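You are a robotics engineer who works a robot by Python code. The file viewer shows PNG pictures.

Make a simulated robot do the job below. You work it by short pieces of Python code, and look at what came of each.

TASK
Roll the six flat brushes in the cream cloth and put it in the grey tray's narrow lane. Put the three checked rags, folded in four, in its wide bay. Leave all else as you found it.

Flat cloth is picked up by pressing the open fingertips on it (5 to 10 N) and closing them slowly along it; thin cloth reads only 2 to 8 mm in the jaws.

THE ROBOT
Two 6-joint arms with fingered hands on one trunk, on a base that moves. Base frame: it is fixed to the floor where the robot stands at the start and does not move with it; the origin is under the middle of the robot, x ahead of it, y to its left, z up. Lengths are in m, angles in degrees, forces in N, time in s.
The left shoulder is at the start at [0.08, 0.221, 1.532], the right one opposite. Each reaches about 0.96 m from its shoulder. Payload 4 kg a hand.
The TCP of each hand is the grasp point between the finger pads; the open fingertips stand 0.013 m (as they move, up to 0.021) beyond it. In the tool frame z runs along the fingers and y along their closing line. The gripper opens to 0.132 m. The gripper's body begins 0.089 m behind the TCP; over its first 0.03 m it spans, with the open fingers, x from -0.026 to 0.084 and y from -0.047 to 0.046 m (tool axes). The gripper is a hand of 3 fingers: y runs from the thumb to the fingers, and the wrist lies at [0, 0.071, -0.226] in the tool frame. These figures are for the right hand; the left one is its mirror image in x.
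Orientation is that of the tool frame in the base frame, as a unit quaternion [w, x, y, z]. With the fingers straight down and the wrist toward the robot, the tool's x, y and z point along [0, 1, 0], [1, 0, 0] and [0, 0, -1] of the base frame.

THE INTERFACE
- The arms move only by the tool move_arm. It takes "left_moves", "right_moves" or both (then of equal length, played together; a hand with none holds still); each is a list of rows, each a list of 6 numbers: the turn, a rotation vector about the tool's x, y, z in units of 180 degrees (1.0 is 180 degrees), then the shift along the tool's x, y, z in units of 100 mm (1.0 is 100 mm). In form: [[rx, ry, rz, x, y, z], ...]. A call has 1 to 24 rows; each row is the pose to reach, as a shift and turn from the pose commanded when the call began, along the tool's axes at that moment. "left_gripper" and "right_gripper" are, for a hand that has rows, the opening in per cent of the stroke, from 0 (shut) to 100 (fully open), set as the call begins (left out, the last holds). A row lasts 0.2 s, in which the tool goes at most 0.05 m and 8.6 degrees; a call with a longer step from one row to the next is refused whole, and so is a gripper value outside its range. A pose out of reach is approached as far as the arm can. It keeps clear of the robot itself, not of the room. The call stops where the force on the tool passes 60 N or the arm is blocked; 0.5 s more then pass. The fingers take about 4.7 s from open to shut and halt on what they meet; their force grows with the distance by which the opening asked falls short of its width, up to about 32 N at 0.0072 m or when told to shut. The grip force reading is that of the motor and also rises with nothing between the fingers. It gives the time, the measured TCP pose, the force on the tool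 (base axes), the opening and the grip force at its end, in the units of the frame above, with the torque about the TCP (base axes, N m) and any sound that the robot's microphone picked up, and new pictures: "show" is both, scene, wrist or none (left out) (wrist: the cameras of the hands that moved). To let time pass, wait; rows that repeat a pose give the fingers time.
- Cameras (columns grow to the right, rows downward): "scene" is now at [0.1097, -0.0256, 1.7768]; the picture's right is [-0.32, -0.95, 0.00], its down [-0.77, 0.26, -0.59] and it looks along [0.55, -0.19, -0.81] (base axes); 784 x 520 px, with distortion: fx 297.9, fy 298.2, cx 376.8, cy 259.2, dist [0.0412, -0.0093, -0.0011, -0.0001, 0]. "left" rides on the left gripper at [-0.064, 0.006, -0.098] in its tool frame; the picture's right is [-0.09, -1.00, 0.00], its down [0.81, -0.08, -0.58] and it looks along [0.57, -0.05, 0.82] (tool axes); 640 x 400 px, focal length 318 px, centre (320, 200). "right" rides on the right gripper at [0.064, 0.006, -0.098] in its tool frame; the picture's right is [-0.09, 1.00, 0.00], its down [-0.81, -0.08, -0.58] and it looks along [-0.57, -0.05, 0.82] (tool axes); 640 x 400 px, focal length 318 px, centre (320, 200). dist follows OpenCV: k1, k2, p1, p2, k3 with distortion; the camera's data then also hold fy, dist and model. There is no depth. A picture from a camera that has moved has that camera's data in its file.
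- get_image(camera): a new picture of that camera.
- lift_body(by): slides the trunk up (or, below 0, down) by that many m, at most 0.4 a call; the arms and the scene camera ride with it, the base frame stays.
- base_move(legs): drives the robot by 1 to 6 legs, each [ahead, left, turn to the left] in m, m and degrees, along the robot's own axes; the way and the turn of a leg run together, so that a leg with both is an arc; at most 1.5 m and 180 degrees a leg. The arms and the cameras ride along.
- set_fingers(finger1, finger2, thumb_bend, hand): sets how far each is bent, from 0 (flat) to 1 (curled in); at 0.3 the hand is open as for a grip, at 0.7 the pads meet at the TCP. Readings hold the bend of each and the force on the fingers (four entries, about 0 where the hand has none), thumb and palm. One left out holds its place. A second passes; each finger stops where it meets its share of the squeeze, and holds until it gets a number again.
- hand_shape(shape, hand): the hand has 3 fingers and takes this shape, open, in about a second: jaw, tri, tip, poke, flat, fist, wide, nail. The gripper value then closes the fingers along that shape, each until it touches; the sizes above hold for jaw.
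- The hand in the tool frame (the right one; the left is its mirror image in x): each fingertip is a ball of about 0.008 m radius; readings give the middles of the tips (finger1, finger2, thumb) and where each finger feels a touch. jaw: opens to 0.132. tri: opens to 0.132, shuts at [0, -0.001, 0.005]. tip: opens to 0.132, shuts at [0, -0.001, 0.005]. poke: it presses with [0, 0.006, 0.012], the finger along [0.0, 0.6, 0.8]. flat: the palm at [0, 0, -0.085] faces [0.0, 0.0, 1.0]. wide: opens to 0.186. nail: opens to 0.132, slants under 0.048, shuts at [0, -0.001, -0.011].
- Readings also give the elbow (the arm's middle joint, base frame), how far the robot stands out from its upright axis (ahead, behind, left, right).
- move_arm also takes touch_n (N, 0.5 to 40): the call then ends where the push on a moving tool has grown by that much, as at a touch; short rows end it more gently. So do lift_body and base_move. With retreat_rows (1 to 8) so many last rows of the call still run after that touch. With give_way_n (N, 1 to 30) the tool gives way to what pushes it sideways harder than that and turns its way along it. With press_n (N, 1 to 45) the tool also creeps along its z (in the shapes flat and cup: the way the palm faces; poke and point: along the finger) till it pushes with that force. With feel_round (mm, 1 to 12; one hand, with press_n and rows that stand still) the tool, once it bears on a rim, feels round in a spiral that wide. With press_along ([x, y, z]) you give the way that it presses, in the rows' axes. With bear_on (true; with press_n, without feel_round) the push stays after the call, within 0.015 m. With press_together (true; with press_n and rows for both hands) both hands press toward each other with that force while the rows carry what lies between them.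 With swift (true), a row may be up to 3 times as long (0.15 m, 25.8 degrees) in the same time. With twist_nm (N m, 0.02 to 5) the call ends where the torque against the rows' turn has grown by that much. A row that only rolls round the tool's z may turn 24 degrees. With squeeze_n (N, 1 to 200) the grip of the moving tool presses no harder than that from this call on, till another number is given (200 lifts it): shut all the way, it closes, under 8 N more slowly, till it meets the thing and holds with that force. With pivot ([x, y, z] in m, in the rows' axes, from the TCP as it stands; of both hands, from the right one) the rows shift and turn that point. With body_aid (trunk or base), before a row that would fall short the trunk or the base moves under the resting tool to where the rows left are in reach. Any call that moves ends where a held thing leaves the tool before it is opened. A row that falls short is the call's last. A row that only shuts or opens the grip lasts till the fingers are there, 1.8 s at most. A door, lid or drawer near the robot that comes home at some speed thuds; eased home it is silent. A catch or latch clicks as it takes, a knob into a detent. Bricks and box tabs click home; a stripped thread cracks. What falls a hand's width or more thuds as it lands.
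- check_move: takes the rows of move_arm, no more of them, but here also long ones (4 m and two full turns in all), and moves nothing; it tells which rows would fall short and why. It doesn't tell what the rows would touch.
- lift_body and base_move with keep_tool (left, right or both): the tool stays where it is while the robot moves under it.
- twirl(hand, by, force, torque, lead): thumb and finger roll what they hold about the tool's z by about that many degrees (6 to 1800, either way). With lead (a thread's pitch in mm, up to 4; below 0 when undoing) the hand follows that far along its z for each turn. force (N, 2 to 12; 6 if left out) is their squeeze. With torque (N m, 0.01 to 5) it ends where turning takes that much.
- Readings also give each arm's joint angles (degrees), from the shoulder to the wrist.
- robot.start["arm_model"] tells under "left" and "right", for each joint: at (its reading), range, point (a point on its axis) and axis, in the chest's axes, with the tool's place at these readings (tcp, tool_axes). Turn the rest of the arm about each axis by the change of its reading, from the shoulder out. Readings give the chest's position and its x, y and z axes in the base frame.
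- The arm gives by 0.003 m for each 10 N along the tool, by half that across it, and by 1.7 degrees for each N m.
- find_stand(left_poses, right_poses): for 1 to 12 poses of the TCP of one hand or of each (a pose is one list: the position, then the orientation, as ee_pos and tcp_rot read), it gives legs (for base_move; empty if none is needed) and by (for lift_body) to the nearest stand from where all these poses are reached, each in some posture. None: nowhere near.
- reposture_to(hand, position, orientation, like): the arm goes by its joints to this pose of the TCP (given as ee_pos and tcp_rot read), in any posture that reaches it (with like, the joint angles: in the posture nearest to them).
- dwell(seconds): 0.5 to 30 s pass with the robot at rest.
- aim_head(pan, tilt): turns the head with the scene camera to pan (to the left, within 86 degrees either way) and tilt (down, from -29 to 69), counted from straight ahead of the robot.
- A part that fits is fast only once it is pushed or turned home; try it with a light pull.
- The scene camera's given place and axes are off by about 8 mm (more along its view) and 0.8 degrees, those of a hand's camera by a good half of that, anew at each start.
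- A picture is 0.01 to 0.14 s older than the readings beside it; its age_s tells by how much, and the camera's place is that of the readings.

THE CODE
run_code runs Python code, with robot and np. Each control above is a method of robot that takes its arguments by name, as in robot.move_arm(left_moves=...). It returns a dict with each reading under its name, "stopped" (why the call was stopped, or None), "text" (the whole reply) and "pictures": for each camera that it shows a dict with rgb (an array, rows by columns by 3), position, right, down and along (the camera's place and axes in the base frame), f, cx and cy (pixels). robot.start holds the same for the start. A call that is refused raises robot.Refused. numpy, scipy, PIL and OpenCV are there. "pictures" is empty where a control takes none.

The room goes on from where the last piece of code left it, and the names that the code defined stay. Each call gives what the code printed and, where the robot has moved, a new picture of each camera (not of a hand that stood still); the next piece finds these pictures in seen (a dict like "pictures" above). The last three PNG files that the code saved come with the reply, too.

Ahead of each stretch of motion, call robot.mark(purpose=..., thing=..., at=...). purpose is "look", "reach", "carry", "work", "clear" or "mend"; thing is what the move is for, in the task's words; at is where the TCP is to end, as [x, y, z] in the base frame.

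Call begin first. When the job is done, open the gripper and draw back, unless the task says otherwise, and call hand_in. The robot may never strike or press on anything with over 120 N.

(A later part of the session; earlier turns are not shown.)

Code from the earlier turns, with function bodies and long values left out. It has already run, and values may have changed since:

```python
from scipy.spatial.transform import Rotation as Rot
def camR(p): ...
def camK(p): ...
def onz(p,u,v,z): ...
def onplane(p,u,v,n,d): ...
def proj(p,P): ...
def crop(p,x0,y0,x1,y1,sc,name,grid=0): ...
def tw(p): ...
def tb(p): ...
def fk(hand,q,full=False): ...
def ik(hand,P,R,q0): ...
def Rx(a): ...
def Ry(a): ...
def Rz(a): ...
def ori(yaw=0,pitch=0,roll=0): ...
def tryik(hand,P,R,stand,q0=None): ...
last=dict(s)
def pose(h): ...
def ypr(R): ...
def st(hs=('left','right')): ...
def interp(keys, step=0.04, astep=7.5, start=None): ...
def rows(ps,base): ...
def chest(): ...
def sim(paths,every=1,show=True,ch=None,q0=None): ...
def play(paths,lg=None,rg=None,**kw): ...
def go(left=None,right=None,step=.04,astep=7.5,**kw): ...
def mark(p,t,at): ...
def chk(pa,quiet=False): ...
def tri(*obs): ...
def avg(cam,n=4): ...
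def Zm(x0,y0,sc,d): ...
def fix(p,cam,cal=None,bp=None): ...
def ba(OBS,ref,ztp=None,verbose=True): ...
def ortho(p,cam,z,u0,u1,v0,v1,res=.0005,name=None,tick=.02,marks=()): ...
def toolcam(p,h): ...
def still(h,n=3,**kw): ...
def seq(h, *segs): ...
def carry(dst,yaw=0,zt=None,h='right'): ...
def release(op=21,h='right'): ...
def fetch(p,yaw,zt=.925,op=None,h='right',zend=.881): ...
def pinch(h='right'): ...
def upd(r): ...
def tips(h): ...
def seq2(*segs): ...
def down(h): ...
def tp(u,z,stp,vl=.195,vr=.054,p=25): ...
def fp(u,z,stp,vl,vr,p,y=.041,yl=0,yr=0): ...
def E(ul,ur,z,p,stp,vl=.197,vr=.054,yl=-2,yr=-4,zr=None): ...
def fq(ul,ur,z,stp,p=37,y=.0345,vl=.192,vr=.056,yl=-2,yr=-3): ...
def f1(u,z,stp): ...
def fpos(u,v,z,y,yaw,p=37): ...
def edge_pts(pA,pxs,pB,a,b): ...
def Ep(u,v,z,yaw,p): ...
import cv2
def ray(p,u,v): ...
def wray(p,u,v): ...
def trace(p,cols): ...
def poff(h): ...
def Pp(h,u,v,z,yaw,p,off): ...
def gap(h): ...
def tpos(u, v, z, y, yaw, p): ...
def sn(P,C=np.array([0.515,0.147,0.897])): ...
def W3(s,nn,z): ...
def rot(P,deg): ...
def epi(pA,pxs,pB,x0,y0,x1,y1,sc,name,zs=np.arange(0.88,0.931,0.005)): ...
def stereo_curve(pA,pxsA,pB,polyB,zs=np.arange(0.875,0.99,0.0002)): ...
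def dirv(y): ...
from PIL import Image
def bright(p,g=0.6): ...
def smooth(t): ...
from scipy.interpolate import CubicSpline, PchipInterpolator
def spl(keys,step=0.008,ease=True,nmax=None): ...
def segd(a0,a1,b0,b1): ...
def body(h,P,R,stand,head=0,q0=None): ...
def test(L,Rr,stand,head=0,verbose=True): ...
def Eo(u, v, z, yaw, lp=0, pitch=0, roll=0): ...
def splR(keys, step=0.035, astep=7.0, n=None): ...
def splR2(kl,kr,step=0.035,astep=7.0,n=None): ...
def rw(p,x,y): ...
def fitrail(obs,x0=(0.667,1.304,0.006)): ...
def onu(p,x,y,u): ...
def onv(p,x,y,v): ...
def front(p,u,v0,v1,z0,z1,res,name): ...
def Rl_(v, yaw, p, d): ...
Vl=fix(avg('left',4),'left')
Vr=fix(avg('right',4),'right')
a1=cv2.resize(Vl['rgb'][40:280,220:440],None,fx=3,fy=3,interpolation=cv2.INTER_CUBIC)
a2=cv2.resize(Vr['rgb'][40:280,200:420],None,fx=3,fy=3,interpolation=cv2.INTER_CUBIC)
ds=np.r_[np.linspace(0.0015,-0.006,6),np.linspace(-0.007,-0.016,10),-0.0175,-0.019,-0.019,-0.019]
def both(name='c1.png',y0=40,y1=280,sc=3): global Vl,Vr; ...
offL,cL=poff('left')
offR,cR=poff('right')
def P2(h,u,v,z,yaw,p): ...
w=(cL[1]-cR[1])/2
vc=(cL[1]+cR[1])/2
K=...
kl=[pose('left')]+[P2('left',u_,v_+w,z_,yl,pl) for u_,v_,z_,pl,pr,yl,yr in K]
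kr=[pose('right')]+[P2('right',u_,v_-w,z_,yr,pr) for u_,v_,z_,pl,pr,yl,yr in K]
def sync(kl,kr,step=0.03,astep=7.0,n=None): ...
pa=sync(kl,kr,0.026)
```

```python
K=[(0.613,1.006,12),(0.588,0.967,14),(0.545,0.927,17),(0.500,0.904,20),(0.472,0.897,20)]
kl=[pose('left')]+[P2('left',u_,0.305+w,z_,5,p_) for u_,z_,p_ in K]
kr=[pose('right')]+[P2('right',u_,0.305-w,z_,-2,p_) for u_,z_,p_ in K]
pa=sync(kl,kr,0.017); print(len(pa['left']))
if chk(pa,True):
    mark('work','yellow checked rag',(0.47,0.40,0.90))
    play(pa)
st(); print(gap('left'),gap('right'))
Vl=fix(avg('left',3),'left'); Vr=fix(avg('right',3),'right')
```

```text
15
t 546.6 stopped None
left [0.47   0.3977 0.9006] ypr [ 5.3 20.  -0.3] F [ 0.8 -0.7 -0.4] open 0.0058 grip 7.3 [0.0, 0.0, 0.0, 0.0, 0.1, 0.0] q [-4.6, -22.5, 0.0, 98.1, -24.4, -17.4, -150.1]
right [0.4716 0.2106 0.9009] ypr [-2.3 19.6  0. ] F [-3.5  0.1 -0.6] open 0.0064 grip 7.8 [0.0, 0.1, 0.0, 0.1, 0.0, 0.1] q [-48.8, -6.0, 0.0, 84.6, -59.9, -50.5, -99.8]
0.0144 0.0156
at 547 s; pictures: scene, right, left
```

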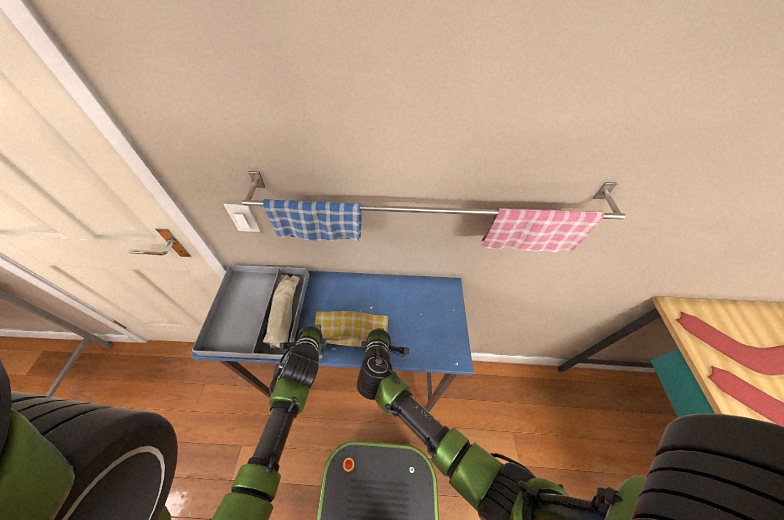

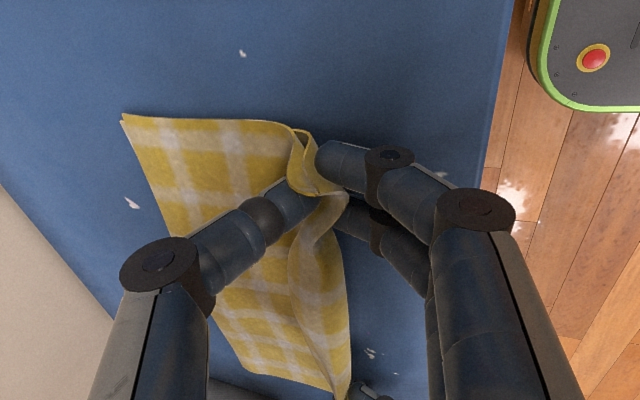

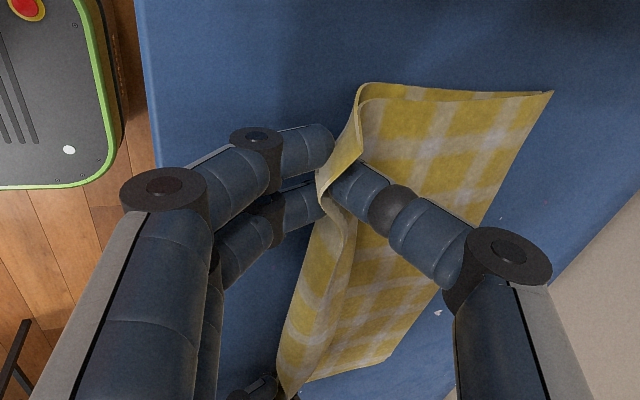

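```python
mark('clear','yellow checked rag',(0.44,0.40,0.93))
pa={'left':[P2('left',0.472-0.003*i,0.305+w,0.897+0.0008*i,5,20) for i in range(1,5)],'right':[P2('right',0.472-0.003*i,0.305-w,0.897+0.0008*i,-2,20) for i in range(1,5)]}
play(pa,lg=17,rg=17)
kl=[pose('left'),P2('left',0.445,0.305+w,0.902,5,20),P2('left',0.430,0.305+w,0.915,6,19),P2('left',0.45,0.385,0.95,25,12),Ep(0.525,0.33,0.965,90,0)]
kr=[pose('right'),P2('right',0.445,0.305-w,0.902,-2,20),P2('right',0.430,0.305-w,0.915,-2,19),P2('right',0.44,0.16,0.95,-3,15),Ep(0.51,0.06,0.98,-5,8)]
pa=sync(kl,kr,0.018); print(len(pa['left']))
if chk(pa,True):
    n0=6
    play({h:pa[h][:n0] for h in pa})
    mark('reach','yellow checked rag',(0.525,0.305,0.893))
    play({h:pa[h][n0:] for h in pa},lg=55)
st()
Vl=fix(avg('left',3),'left'); Vr=fix(avg('right',3),'right'); S=fix(avg('scene',4),'scene')
ortho(Vr,None,0.884,0.40,0.66,0.14,0.47,0.0004,'c1.png'); ortho(Vl,None,0.884,0.40,0.66,0.14,0.47,0.0004,'c2.png')
```

```text
18
t 553.1 stopped None
left [0.5259 0.3306 0.9691] ypr [90.1 -0.2 -0. ] F [-0.4 -0.  -0.6] open 0.073 grip 0.0 [0.0, 0.1, 0.0, 0.1, 0.0, 0.1] q [-19.9, 8.6, 0.0, 85.9, -38.9, -106.2, -77.4]
right [0.5107 0.0591 0.984 ] ypr [-4.9  8.   0.1] F [-2.1  0.1 -1.2] open 0.023 grip 0.0 [0.0, 0.0, 0.0, 0.0, 0.0, 0.1] q [-18.5, -11.1, 0.0, 107.8, -21.3, -52.8, -150.0]
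at 553 s; pictures: scene, right, left, c1.png, c2.png
```

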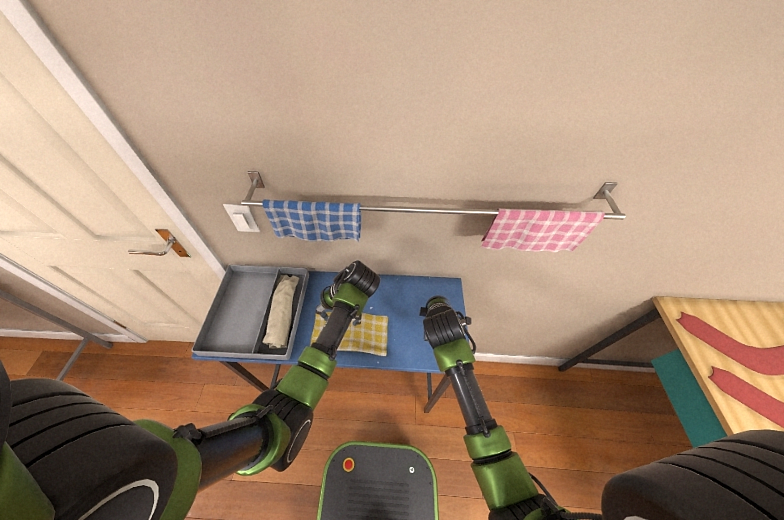

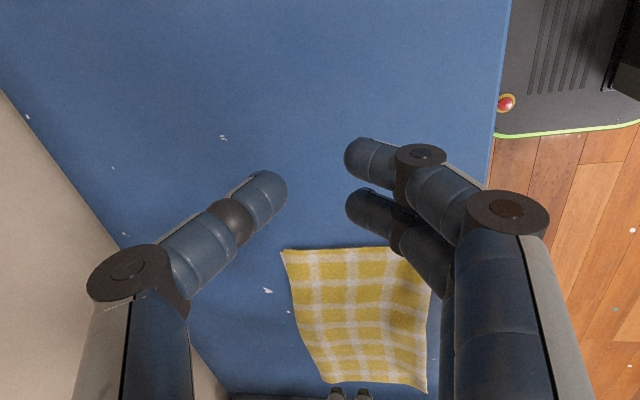

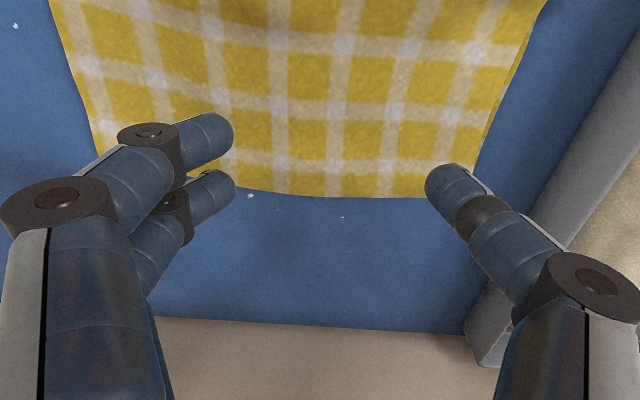

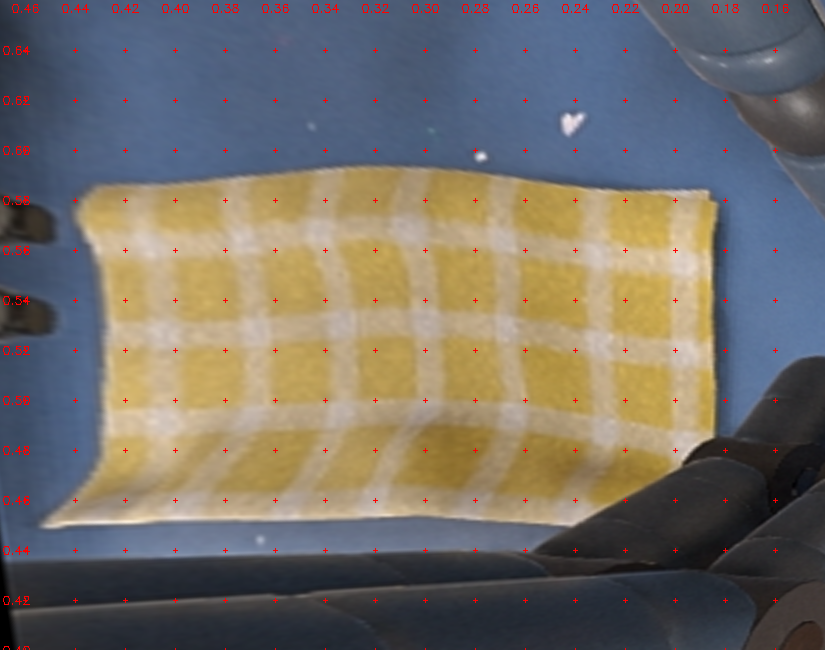

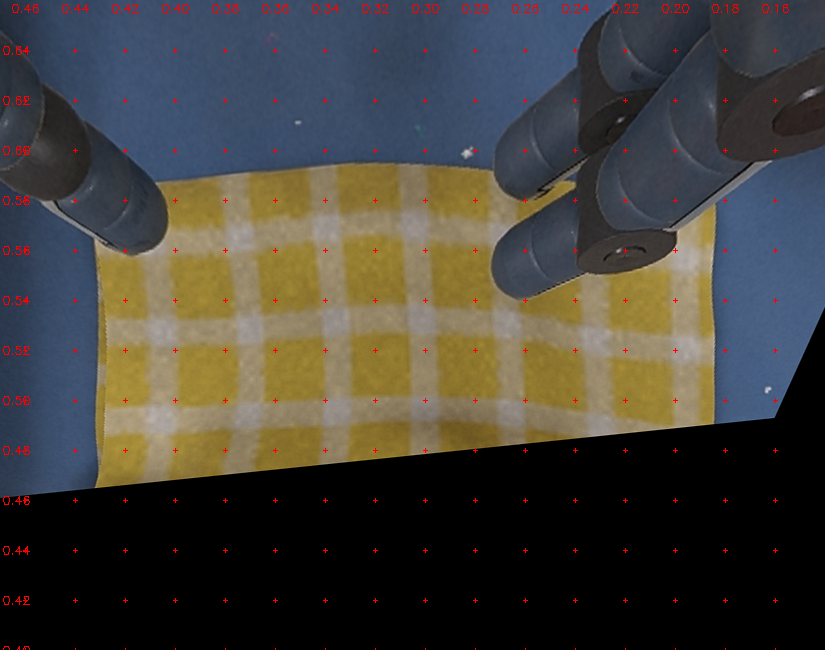

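```python
tp=np.array(last['left_fingertips']); print(tp)
vm=0.308; um=0.527
pa={'left':splR([pose('left'),Ep(um,vm+0.002,0.925,90,0),Ep(um,vm,0.8945,90,0)],0.014)}
mark('reach','yellow checked rag',(um,vm,0.895))
play(pa,lg=46)
z6=[[0]*6]
upd(robot.move_arm(left_moves=z6*4,press_n=6))
st(['left']); print(tips('left'))
mark('work','yellow checked rag',(um,vm,0.895))
upd(robot.move_arm(left_moves=z6*14,left_gripper=0,press_n=6,squeeze_n=12))
st(['left']); print(tips('left'),gap('left'))
Vl=fix(avg('left',3),'left'); Vr=fix(avg('right',3),'right')
crop(Vr,240,200,460,400,5,'c1.png')
```

```text
[[-0.0122  0.0445  0.0055]
 [ 0.0124  0.0438  0.0048]
 [-0.0001 -0.0454  0.0036]]
t 556.3 stopped None
left [0.527  0.307  0.8948] ypr [90.  -0.1 -0.4] F [-2.4 -0.   8.9] open 0.0608 grip 0.0 [0.0, 0.1, 0.0, 0.1, 0.1, 0.0] q [-22.5, 12.1, 0.0, 68.7, -36.4, -96.8, -66.8]
[[0.5144 0.2695 0.8903]
 [0.5397 0.2684 0.8896]
 [0.5269 0.3472 0.8906]]
t 562.1 stopped None
left [0.5278 0.3071 0.8964] ypr [90.2  0.  -0.1] F [0.3 0.3 5.8] open 0.0 grip 12.5 [0.1, 0.0, 0.1, 0.0, 0.0, 0.0] q [-22.6, 12.1, 0.0, 69.0, -36.6, -97.1, -66.8]
[[0.5158 0.2927 0.89  ]
 [0.5395 0.2944 0.8906]
 [0.527  0.3111 0.8912]] 0.0175
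at 562 s; pictures: scene, left, c1.png
```

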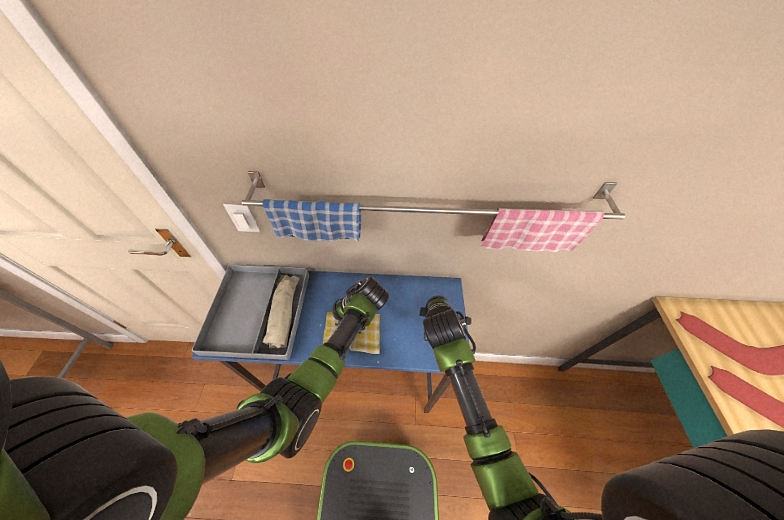

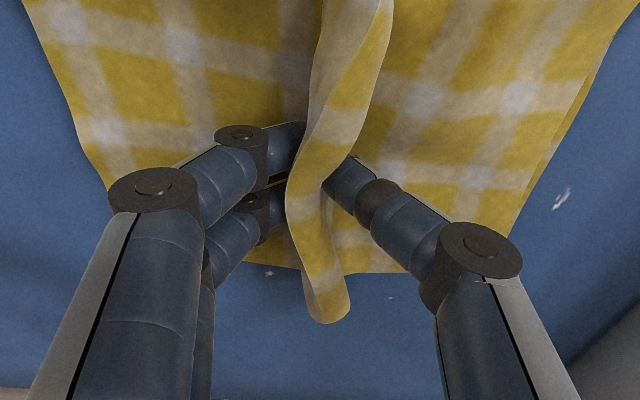

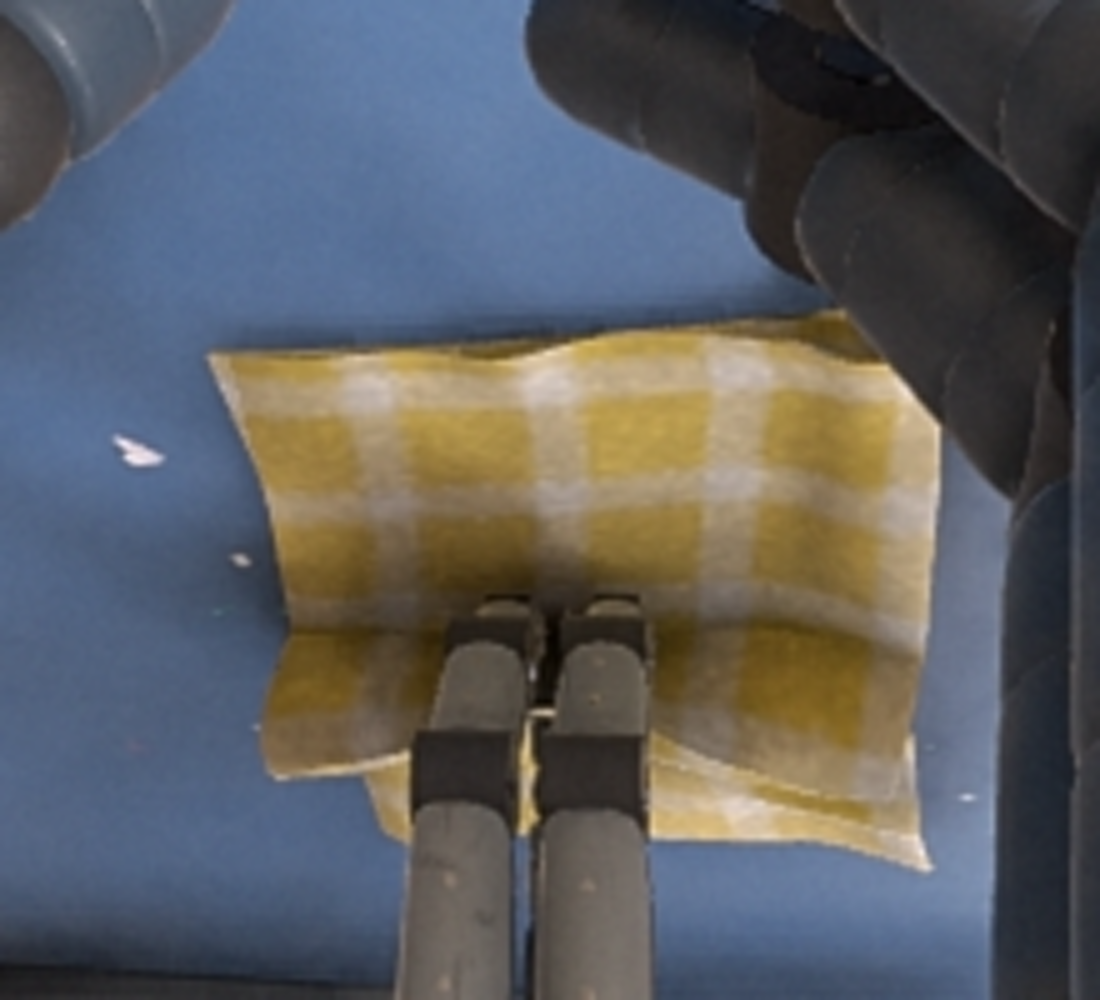

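```python
offL,cL=poff('left'); print(cL)
mark('work','yellow checked rag',(0.527,0.35,1.02))
keys=[(*cL,90),(cL[0],cL[1]+0.001,0.905,90),(cL[0],cL[1]+0.004,0.95,90),(cL[0],cL[1]+0.012,0.99,90),(cL[0],cL[1]+0.04,1.025,90)]
pa={'left':[Pp('left',k_[0],k_[1],k_[2],k_[3],0,offL) for k_ in spl(keys,0.014)]}
if chk(pa,True): play(pa,lg=0)
st(['left']); print(tips('left'),gap('left'))
Vl=fix(avg('left',3),'left'); Vr=fix(avg('right',3),'right'); S=fix(avg('scene',4),'scene')
crop(Vr,240,240,460,400,5,'c1.png'); crop(S,290,240,410,370,8,'c2.png')
```

```text
[0.5273 0.3023 0.8908]
t 565.2 stopped None
left [0.5264 0.3474 1.0272] ypr [89.6 -0.1 -0.1] F [-0.3 -0.9 -1.1] open 0.0 grip 12.3 [0.0, 0.0, 0.1, 0.0, 0.1, 0.0] q [-17.9, 8.2, 0.0, 96.1, -41.3, -112.0, -86.1]
[[0.5141 0.3342 1.0212]
 [0.538  0.3346 1.0214]
 [0.5256 0.3514 1.022 ]] 0.017
at 566 s; pictures: scene, left, c1.png, c2.png
```

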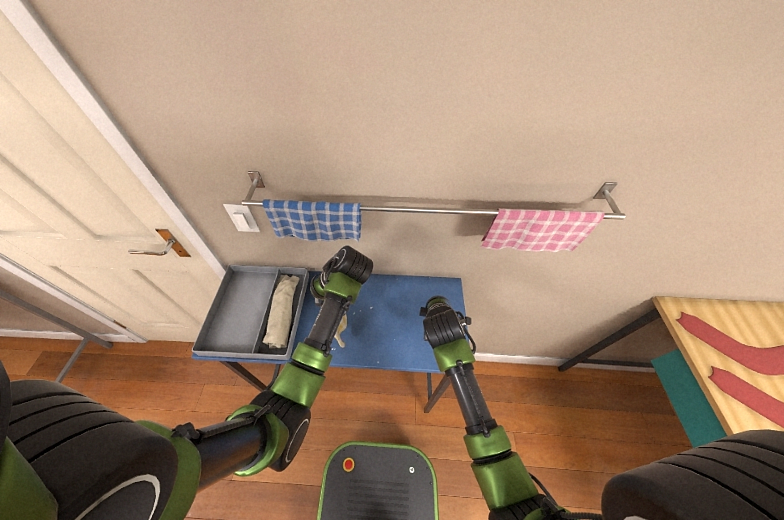

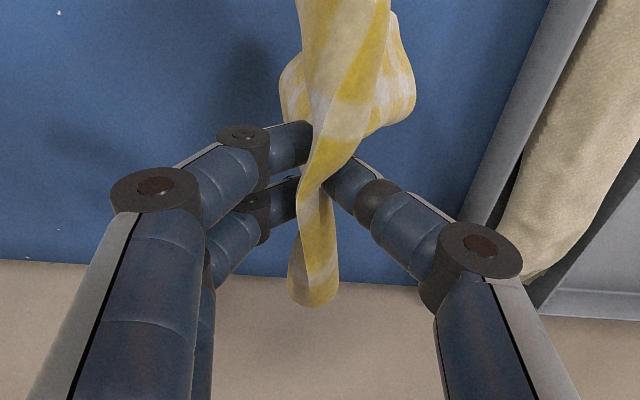

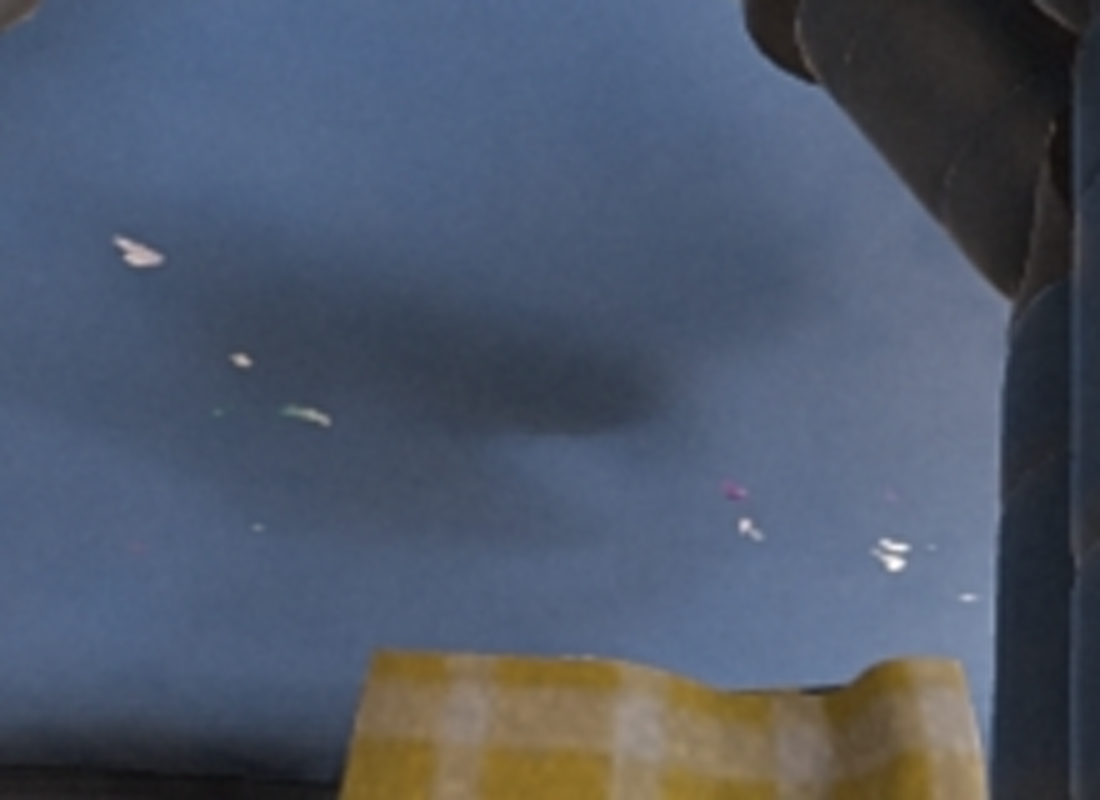

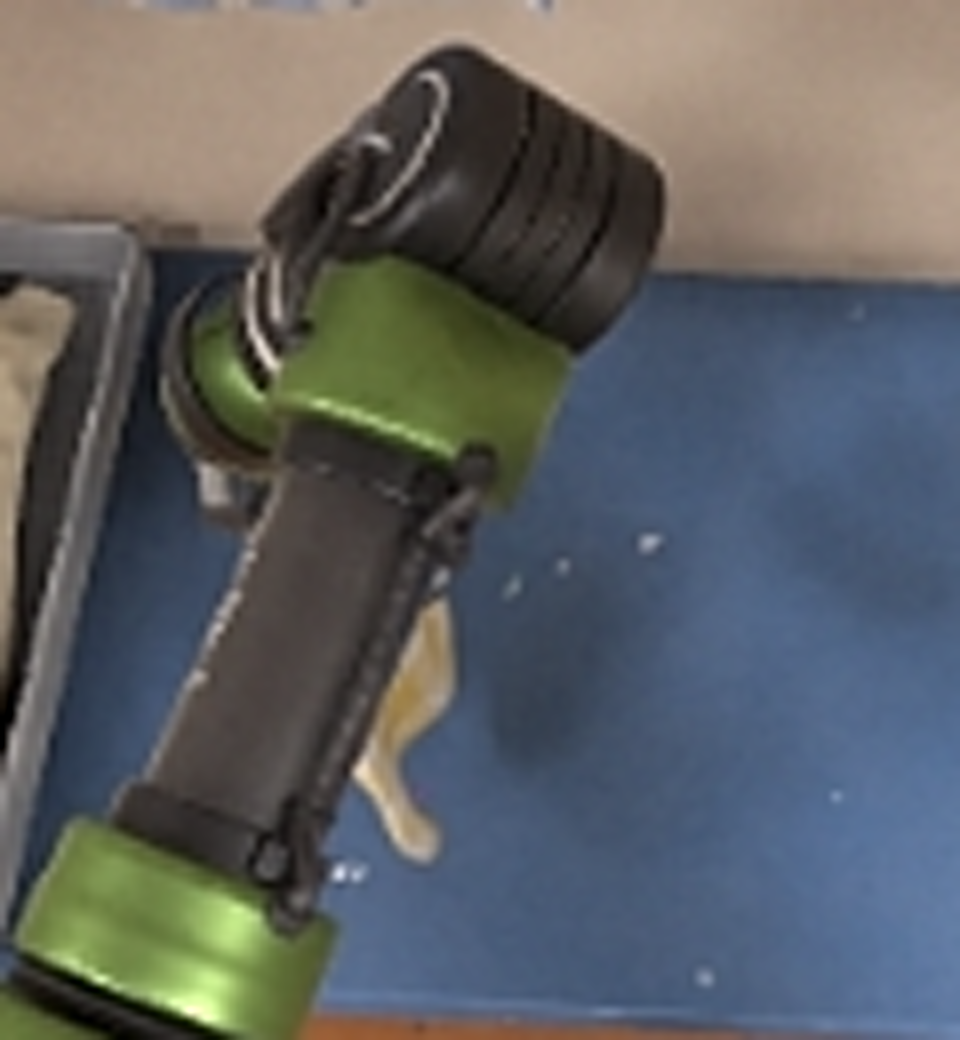

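```python
offL,cL=poff('left'); print(cL)
mark('carry','yellow checked rag',(0.515,0.71,0.907))
keys=[(*cL,90),(0.520,0.45,1.030,90),(0.516,0.53,1.022,90),(0.515,0.595,0.985,90),(0.515,0.640,0.953,90),(0.515,0.675,0.932,90)]
pa={'left':[Pp('left',k_[0],k_[1],k_[2],k_[3],0,offL) for k_ in spl(keys,0.022)]}
print(len(pa['left']))
if chk(pa,True): play(pa)
st(['left']); print(gap('left'))
Vl=fix(avg('left',3),'left'); S=fix(avg('scene',4),'scene')
crop(S,170,240,320,380,7,'c2.png')
print('walls',[np.round(tw(onz(Vl,x,y,0.92))[:2],4).tolist() for x,y in [(20,100),(600,50)]])
```

```text
[0.5258 0.3429 1.0216]
21
t 571.1 stopped None
left [0.5152 0.6807 0.938 ] ypr [90.1  0.1  0.1] F [-0.  -0.8 -0.2] open 0.0 grip 12.2 [0.0, 0.0, 0.0, 0.0, 0.0, 0.0] q [26.4, 10.6, 0.0, 78.1, -37.2, -72.1, -109.9]
0.017
walls [[0.5064, 0.561], [0.4671, 0.7681]]
at 571 s; pictures: scene, left, c2.png
```

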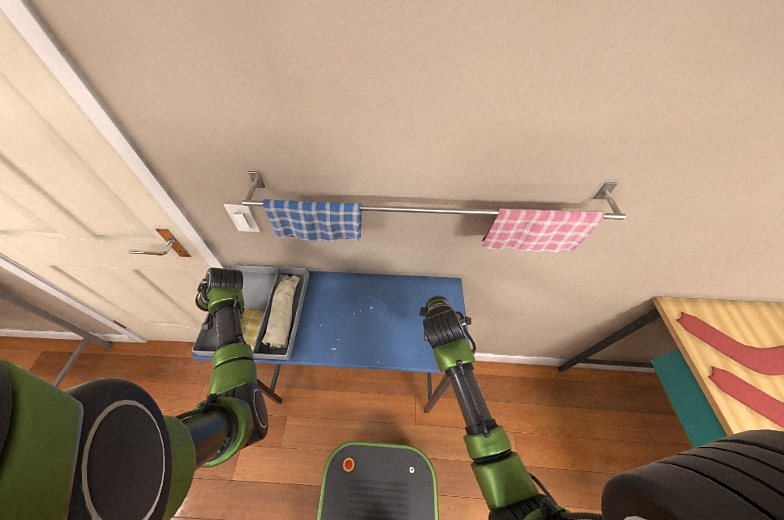

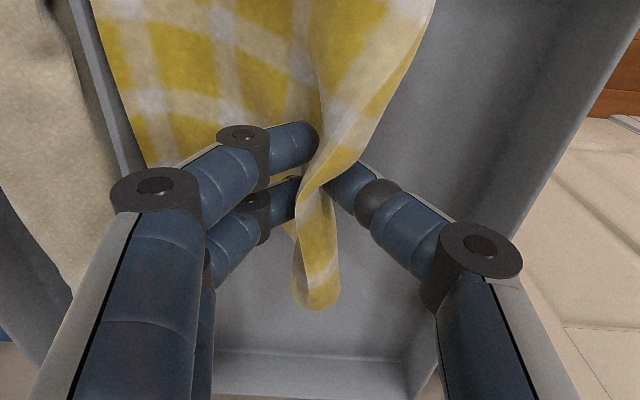

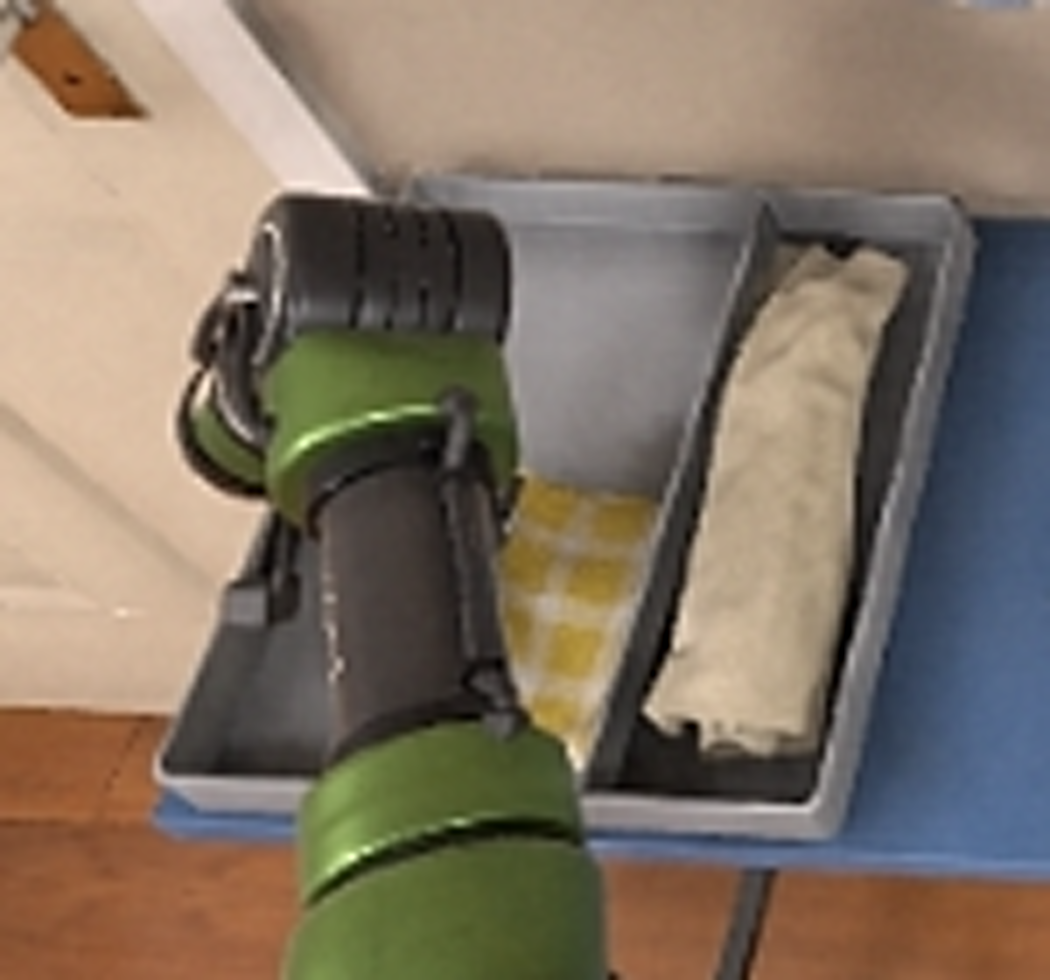

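```python
print('outer wall',[np.round(tw(onz(Vl,x,y,0.92))[:2],4).tolist() for x,y in [(636,10),(560,160),(640,28),(570,165)]],'divider',[np.round(tw(onz(Vl,x,y,0.92))[:2],4).tolist() for x,y in [(70,0),(125,170),(80,0)]])
offL,cL=poff('left')
keys=[(*cL,90),(0.515,0.695,0.917,90),(0.515,0.710,0.902,90)]
pa={'left':[Pp('left',k_[0],k_[1],k_[2],k_[3],0,offL) for k_ in spl(keys,0.011)]}
if chk(pa,True): play(pa)
st(['left'])
Vl=fix(avg('left',3),'left'); Image.fromarray(Vl['rgb']).resize((1280,800)).save('c1.png')
```

```text
outer wall [[0.4548, 0.7723], [0.5088, 0.7771], [0.4595, 0.777], [0.5106, 0.7826]] divider [[0.4708, 0.5915], [0.5337, 0.5933], [0.4705, 0.5947]]
t 572.7 stopped None
left [0.5157 0.7136 0.9084] ypr [90.1  0.1  0. ] F [-0.5 -1.6  0.3] open 0.0 grip 12.0 [0.0, 0.1, 0.1, 0.1, 0.0, 0.0] q [30.1, 14.4, 0.0, 68.0, -37.8, -64.9, -108.9]
at 573 s; pictures: scene, left, c1.png
```

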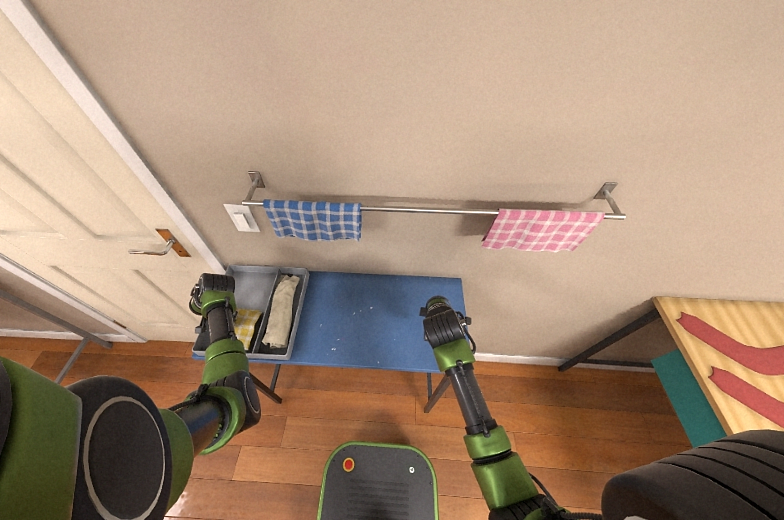

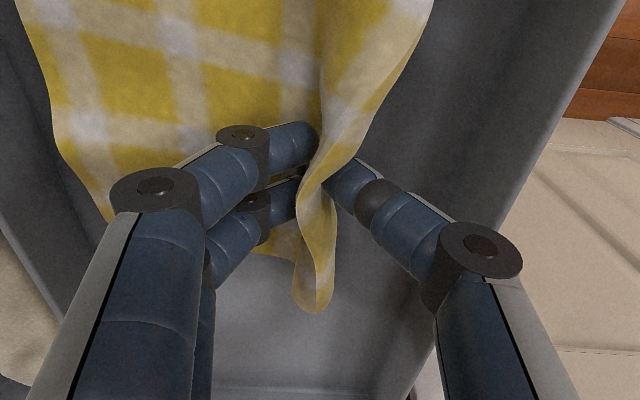

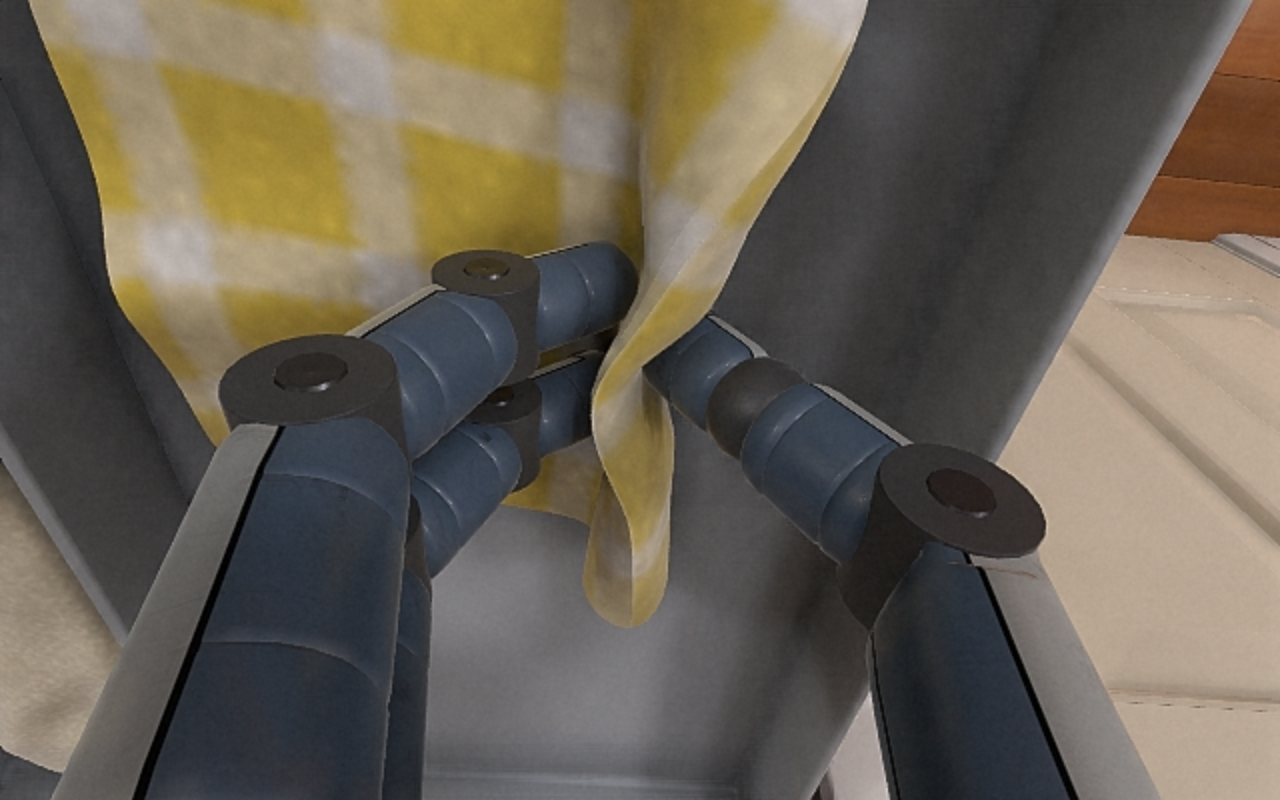

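```python
offL,cL=poff('left'); print(cL,last['clock'])
mark('clear','yellow checked rag',(0.50,0.70,1.0))
pa={'left':[Pp('left',0.515,0.710+0.001*i,0.902+0.0003*i,90,0,offL) for i in range(1,5)]}
play(pa,lg=17)
keys=[(0.515,0.714,0.903,90),(0.515,0.727,0.912,90),(0.515,0.742,0.928,90),(0.510,0.746,0.955,90),(0.49,0.72,1.0,90)]
pa={'left':[Pp('left',k_[0],k_[1],k_[2],k_[3],0,offL) for k_ in spl(keys,0.012)]}
if chk(pa,True): play(pa)
st(['left'])
Vl=fix(avg('left',3),'left'); S=fix(avg('scene',4),'scene')
Image.fromarray(Vl['rgb']).resize((1280,800)).save('c1.png'); crop(S,170,240,320,380,7,'c2.png')
```

```text
[0.5152 0.7091 0.9028] 572.7
t 577.0 stopped None
left [0.4904 0.7247 1.0054] ypr [89.7  0.1 -0.5] F [-0.3  0.1 -0.6] open 0.0227 grip 0.1 [0.0, 0.0, 0.0, 0.0, 0.1, 0.0] q [33.1, 10.4, 0.0, 89.6, -32.8, -77.6, -122.9]
at 577 s; pictures: scene, left, c1.png, c2.png
```

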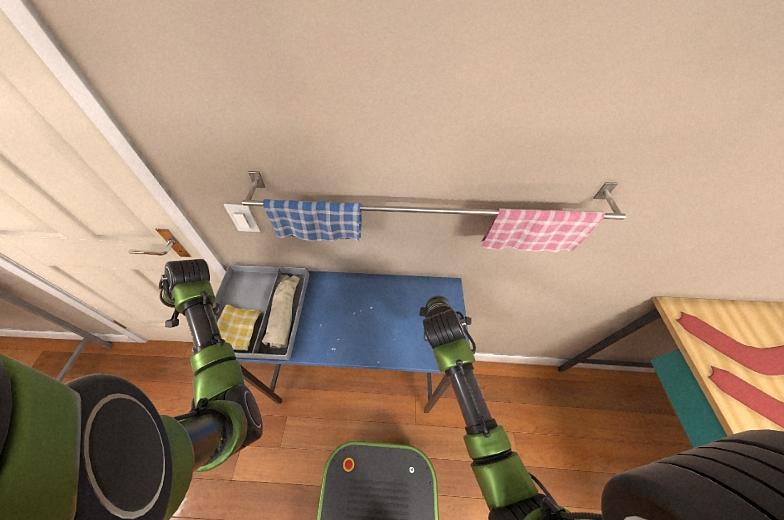

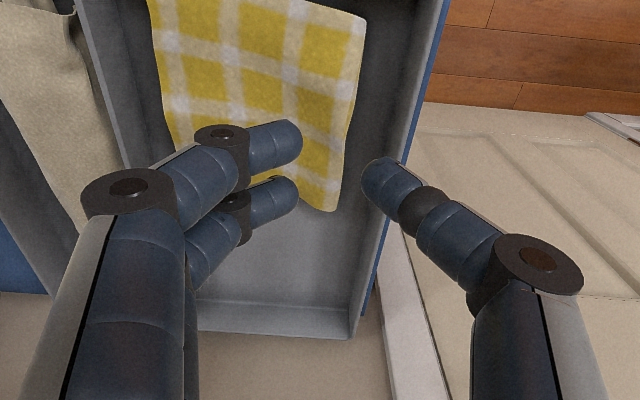

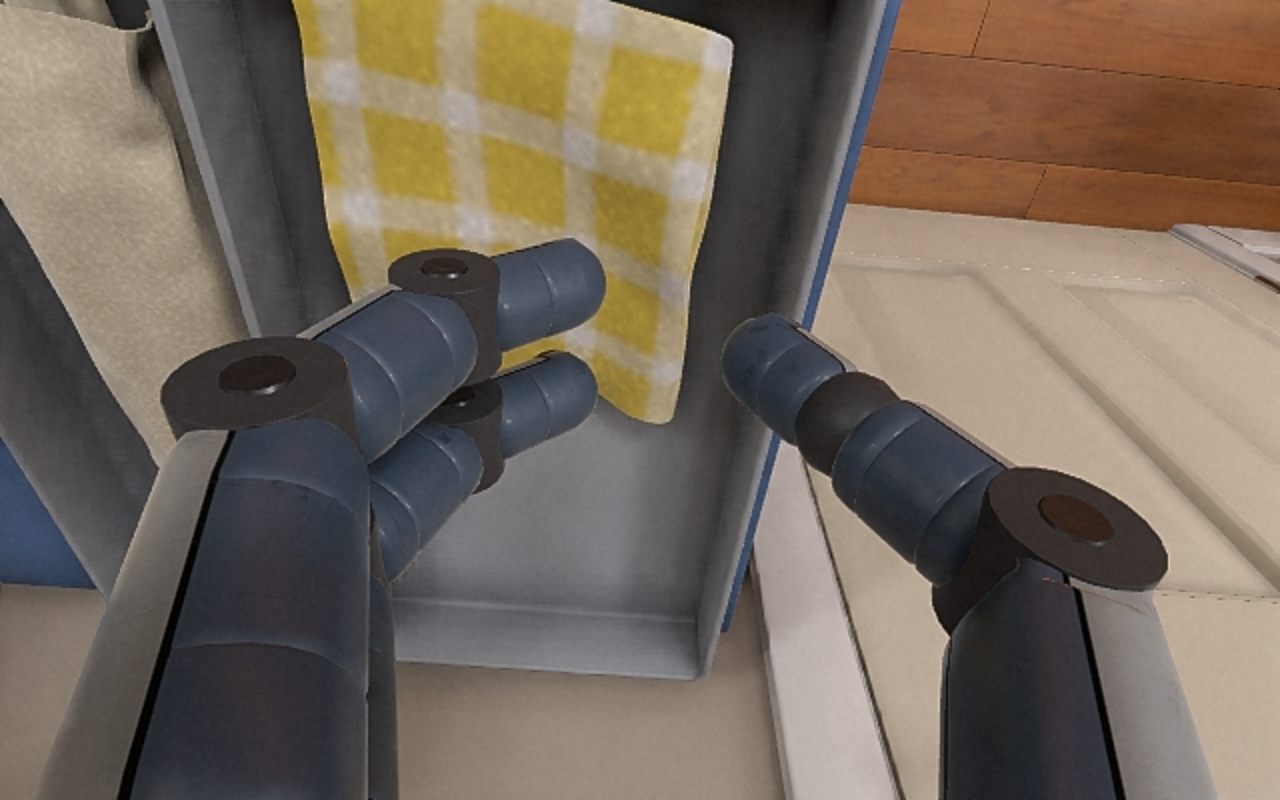

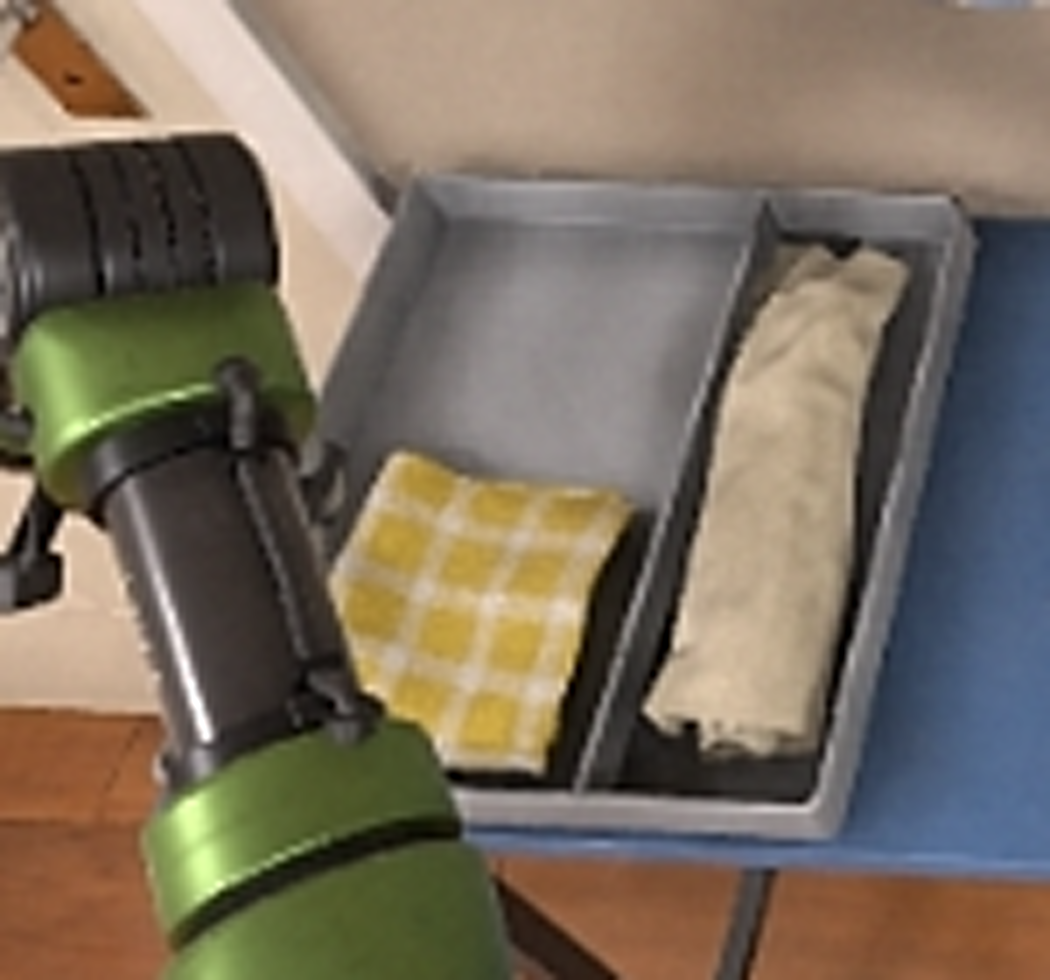

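```python
Vl61,S61=Vl,S
ortho(S,None,0.893,0.38,0.78,0.44,0.82,0.0005,'c1.png')
print('far-left corner',tri((Vl,331,211),(S,227.3,304.3)))
print([np.round(tw(onz(Vl,x,y,0.895))[:2],4).tolist() for x,y in [(366,20),(331,211),(148,0),(175,148),(305,0)]])
for z in (0.0,0.4,0.75,0.9):
    print(z,[np.round(tw(onz(S,x,y,z))[:2],3).tolist() for x,y in [(654,298),(733,442),(653,359),(695,445),(560,369)]])
print(last['stands out'],chest()[0],last['robot x, y, heading'])
```

```text
far-left corner (array([0.5887, 0.7369, 0.8963]), [1.4, 0.3])
[[0.4503, 0.7419], [0.5911, 0.7375], [0.4523, 0.6167], [0.5455, 0.6164], [0.4438, 0.7059]]
0.0 [[1.243, -1.588], [0.423, -1.586], [0.825, -1.392], [0.395, -1.392], [0.726, -0.839]]
0.4 [[1.001, -1.198], [0.361, -1.196], [0.675, -1.044], [0.34, -1.044], [0.598, -0.613]]
0.75 [[0.79, -0.856], [0.307, -0.855], [0.543, -0.74], [0.291, -0.741], [0.486, -0.416]]
0.9 [[0.699, -0.71], [0.284, -0.708], [0.487, -0.61], [0.27, -0.61], [0.437, -0.331]]
[0.54, 0.29, 0.6, 0.31] [0.0358 0.1883 1.5718] [0.0955, 0.1673, -19.3]
at 577 s; pictures: c1.png
```

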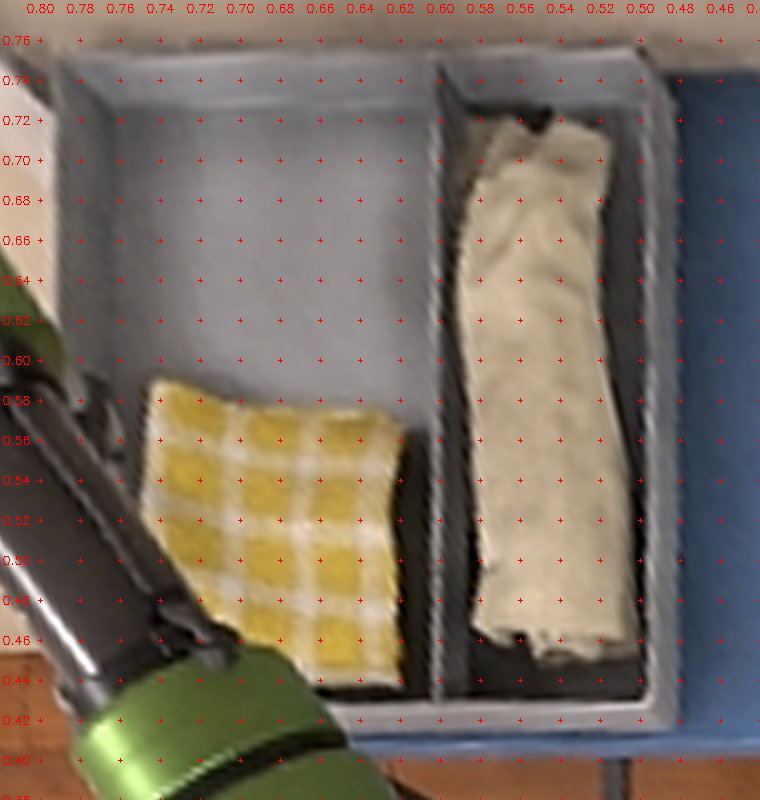

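```python
kl=[pose('left'),Eo(0.50,0.58,1.08,62,0,8),Eo(0.53,0.38,1.21,24,0,17),Eo(0.585,0.20,1.335,0,0,24)]
kr=[pose('right'),Eo(0.52,0.045,1.08,-6,0,12),Eo(0.545,0.025,1.21,-7,0,18),Eo(0.590,0.011,1.335,-8,0,24)]
pa=sync(kl,kr,0.040); print(len(pa['left']))
if chk(pa,True):
    mark('reach','pink checked rag',(0.668,-0.086,1.305))
    play(pa,lg=30,rg=30)
    upd(robot.base_move(legs=[[0,-0.286,0]]))
st(); print(chest()[0],last['robot x, y, heading'])
Vl=fix(avg('left',4),'left'); Vr=fix(avg('right',4),'right'); S=fix(avg('scene',4),'scene')
Image.fromarray(Vl['rgb']).resize((1280,800),Image.BICUBIC).save('c1.png'); Image.fromarray(Vr['rgb']).resize((1280,800),Image.BICUBIC).save('c2.png')
```

```text
19
t 585.1 stopped None
left [ 0.5862 -0.0871  1.3371] ypr [ 0.4 23.8  0.3] F [ 0.  -0.7 -1. ] open 0.0394 grip 0.2 [0.0, 0.0, 0.0, 0.1, 0.0, 0.0] q [-34.0, 21.8, 0.0, 128.5, -30.2, -90.8, -164.0]
right [ 0.5904 -0.2767  1.3393] ypr [-8. 24. -0.] F [-4.2 -0.1 -0.6] open 0.0403 grip 0.0 [0.1, 0.0, 0.0, 0.0, 0.0, 0.0] q [-9.4, 16.5, 0.0, 138.9, -13.8, -92.2, -169.9]
[ 0.0382 -0.101   1.5718] [-0.0026, -0.1064, -19.4]
at 585 s; pictures: scene, right, left, c1.png, c2.png
```

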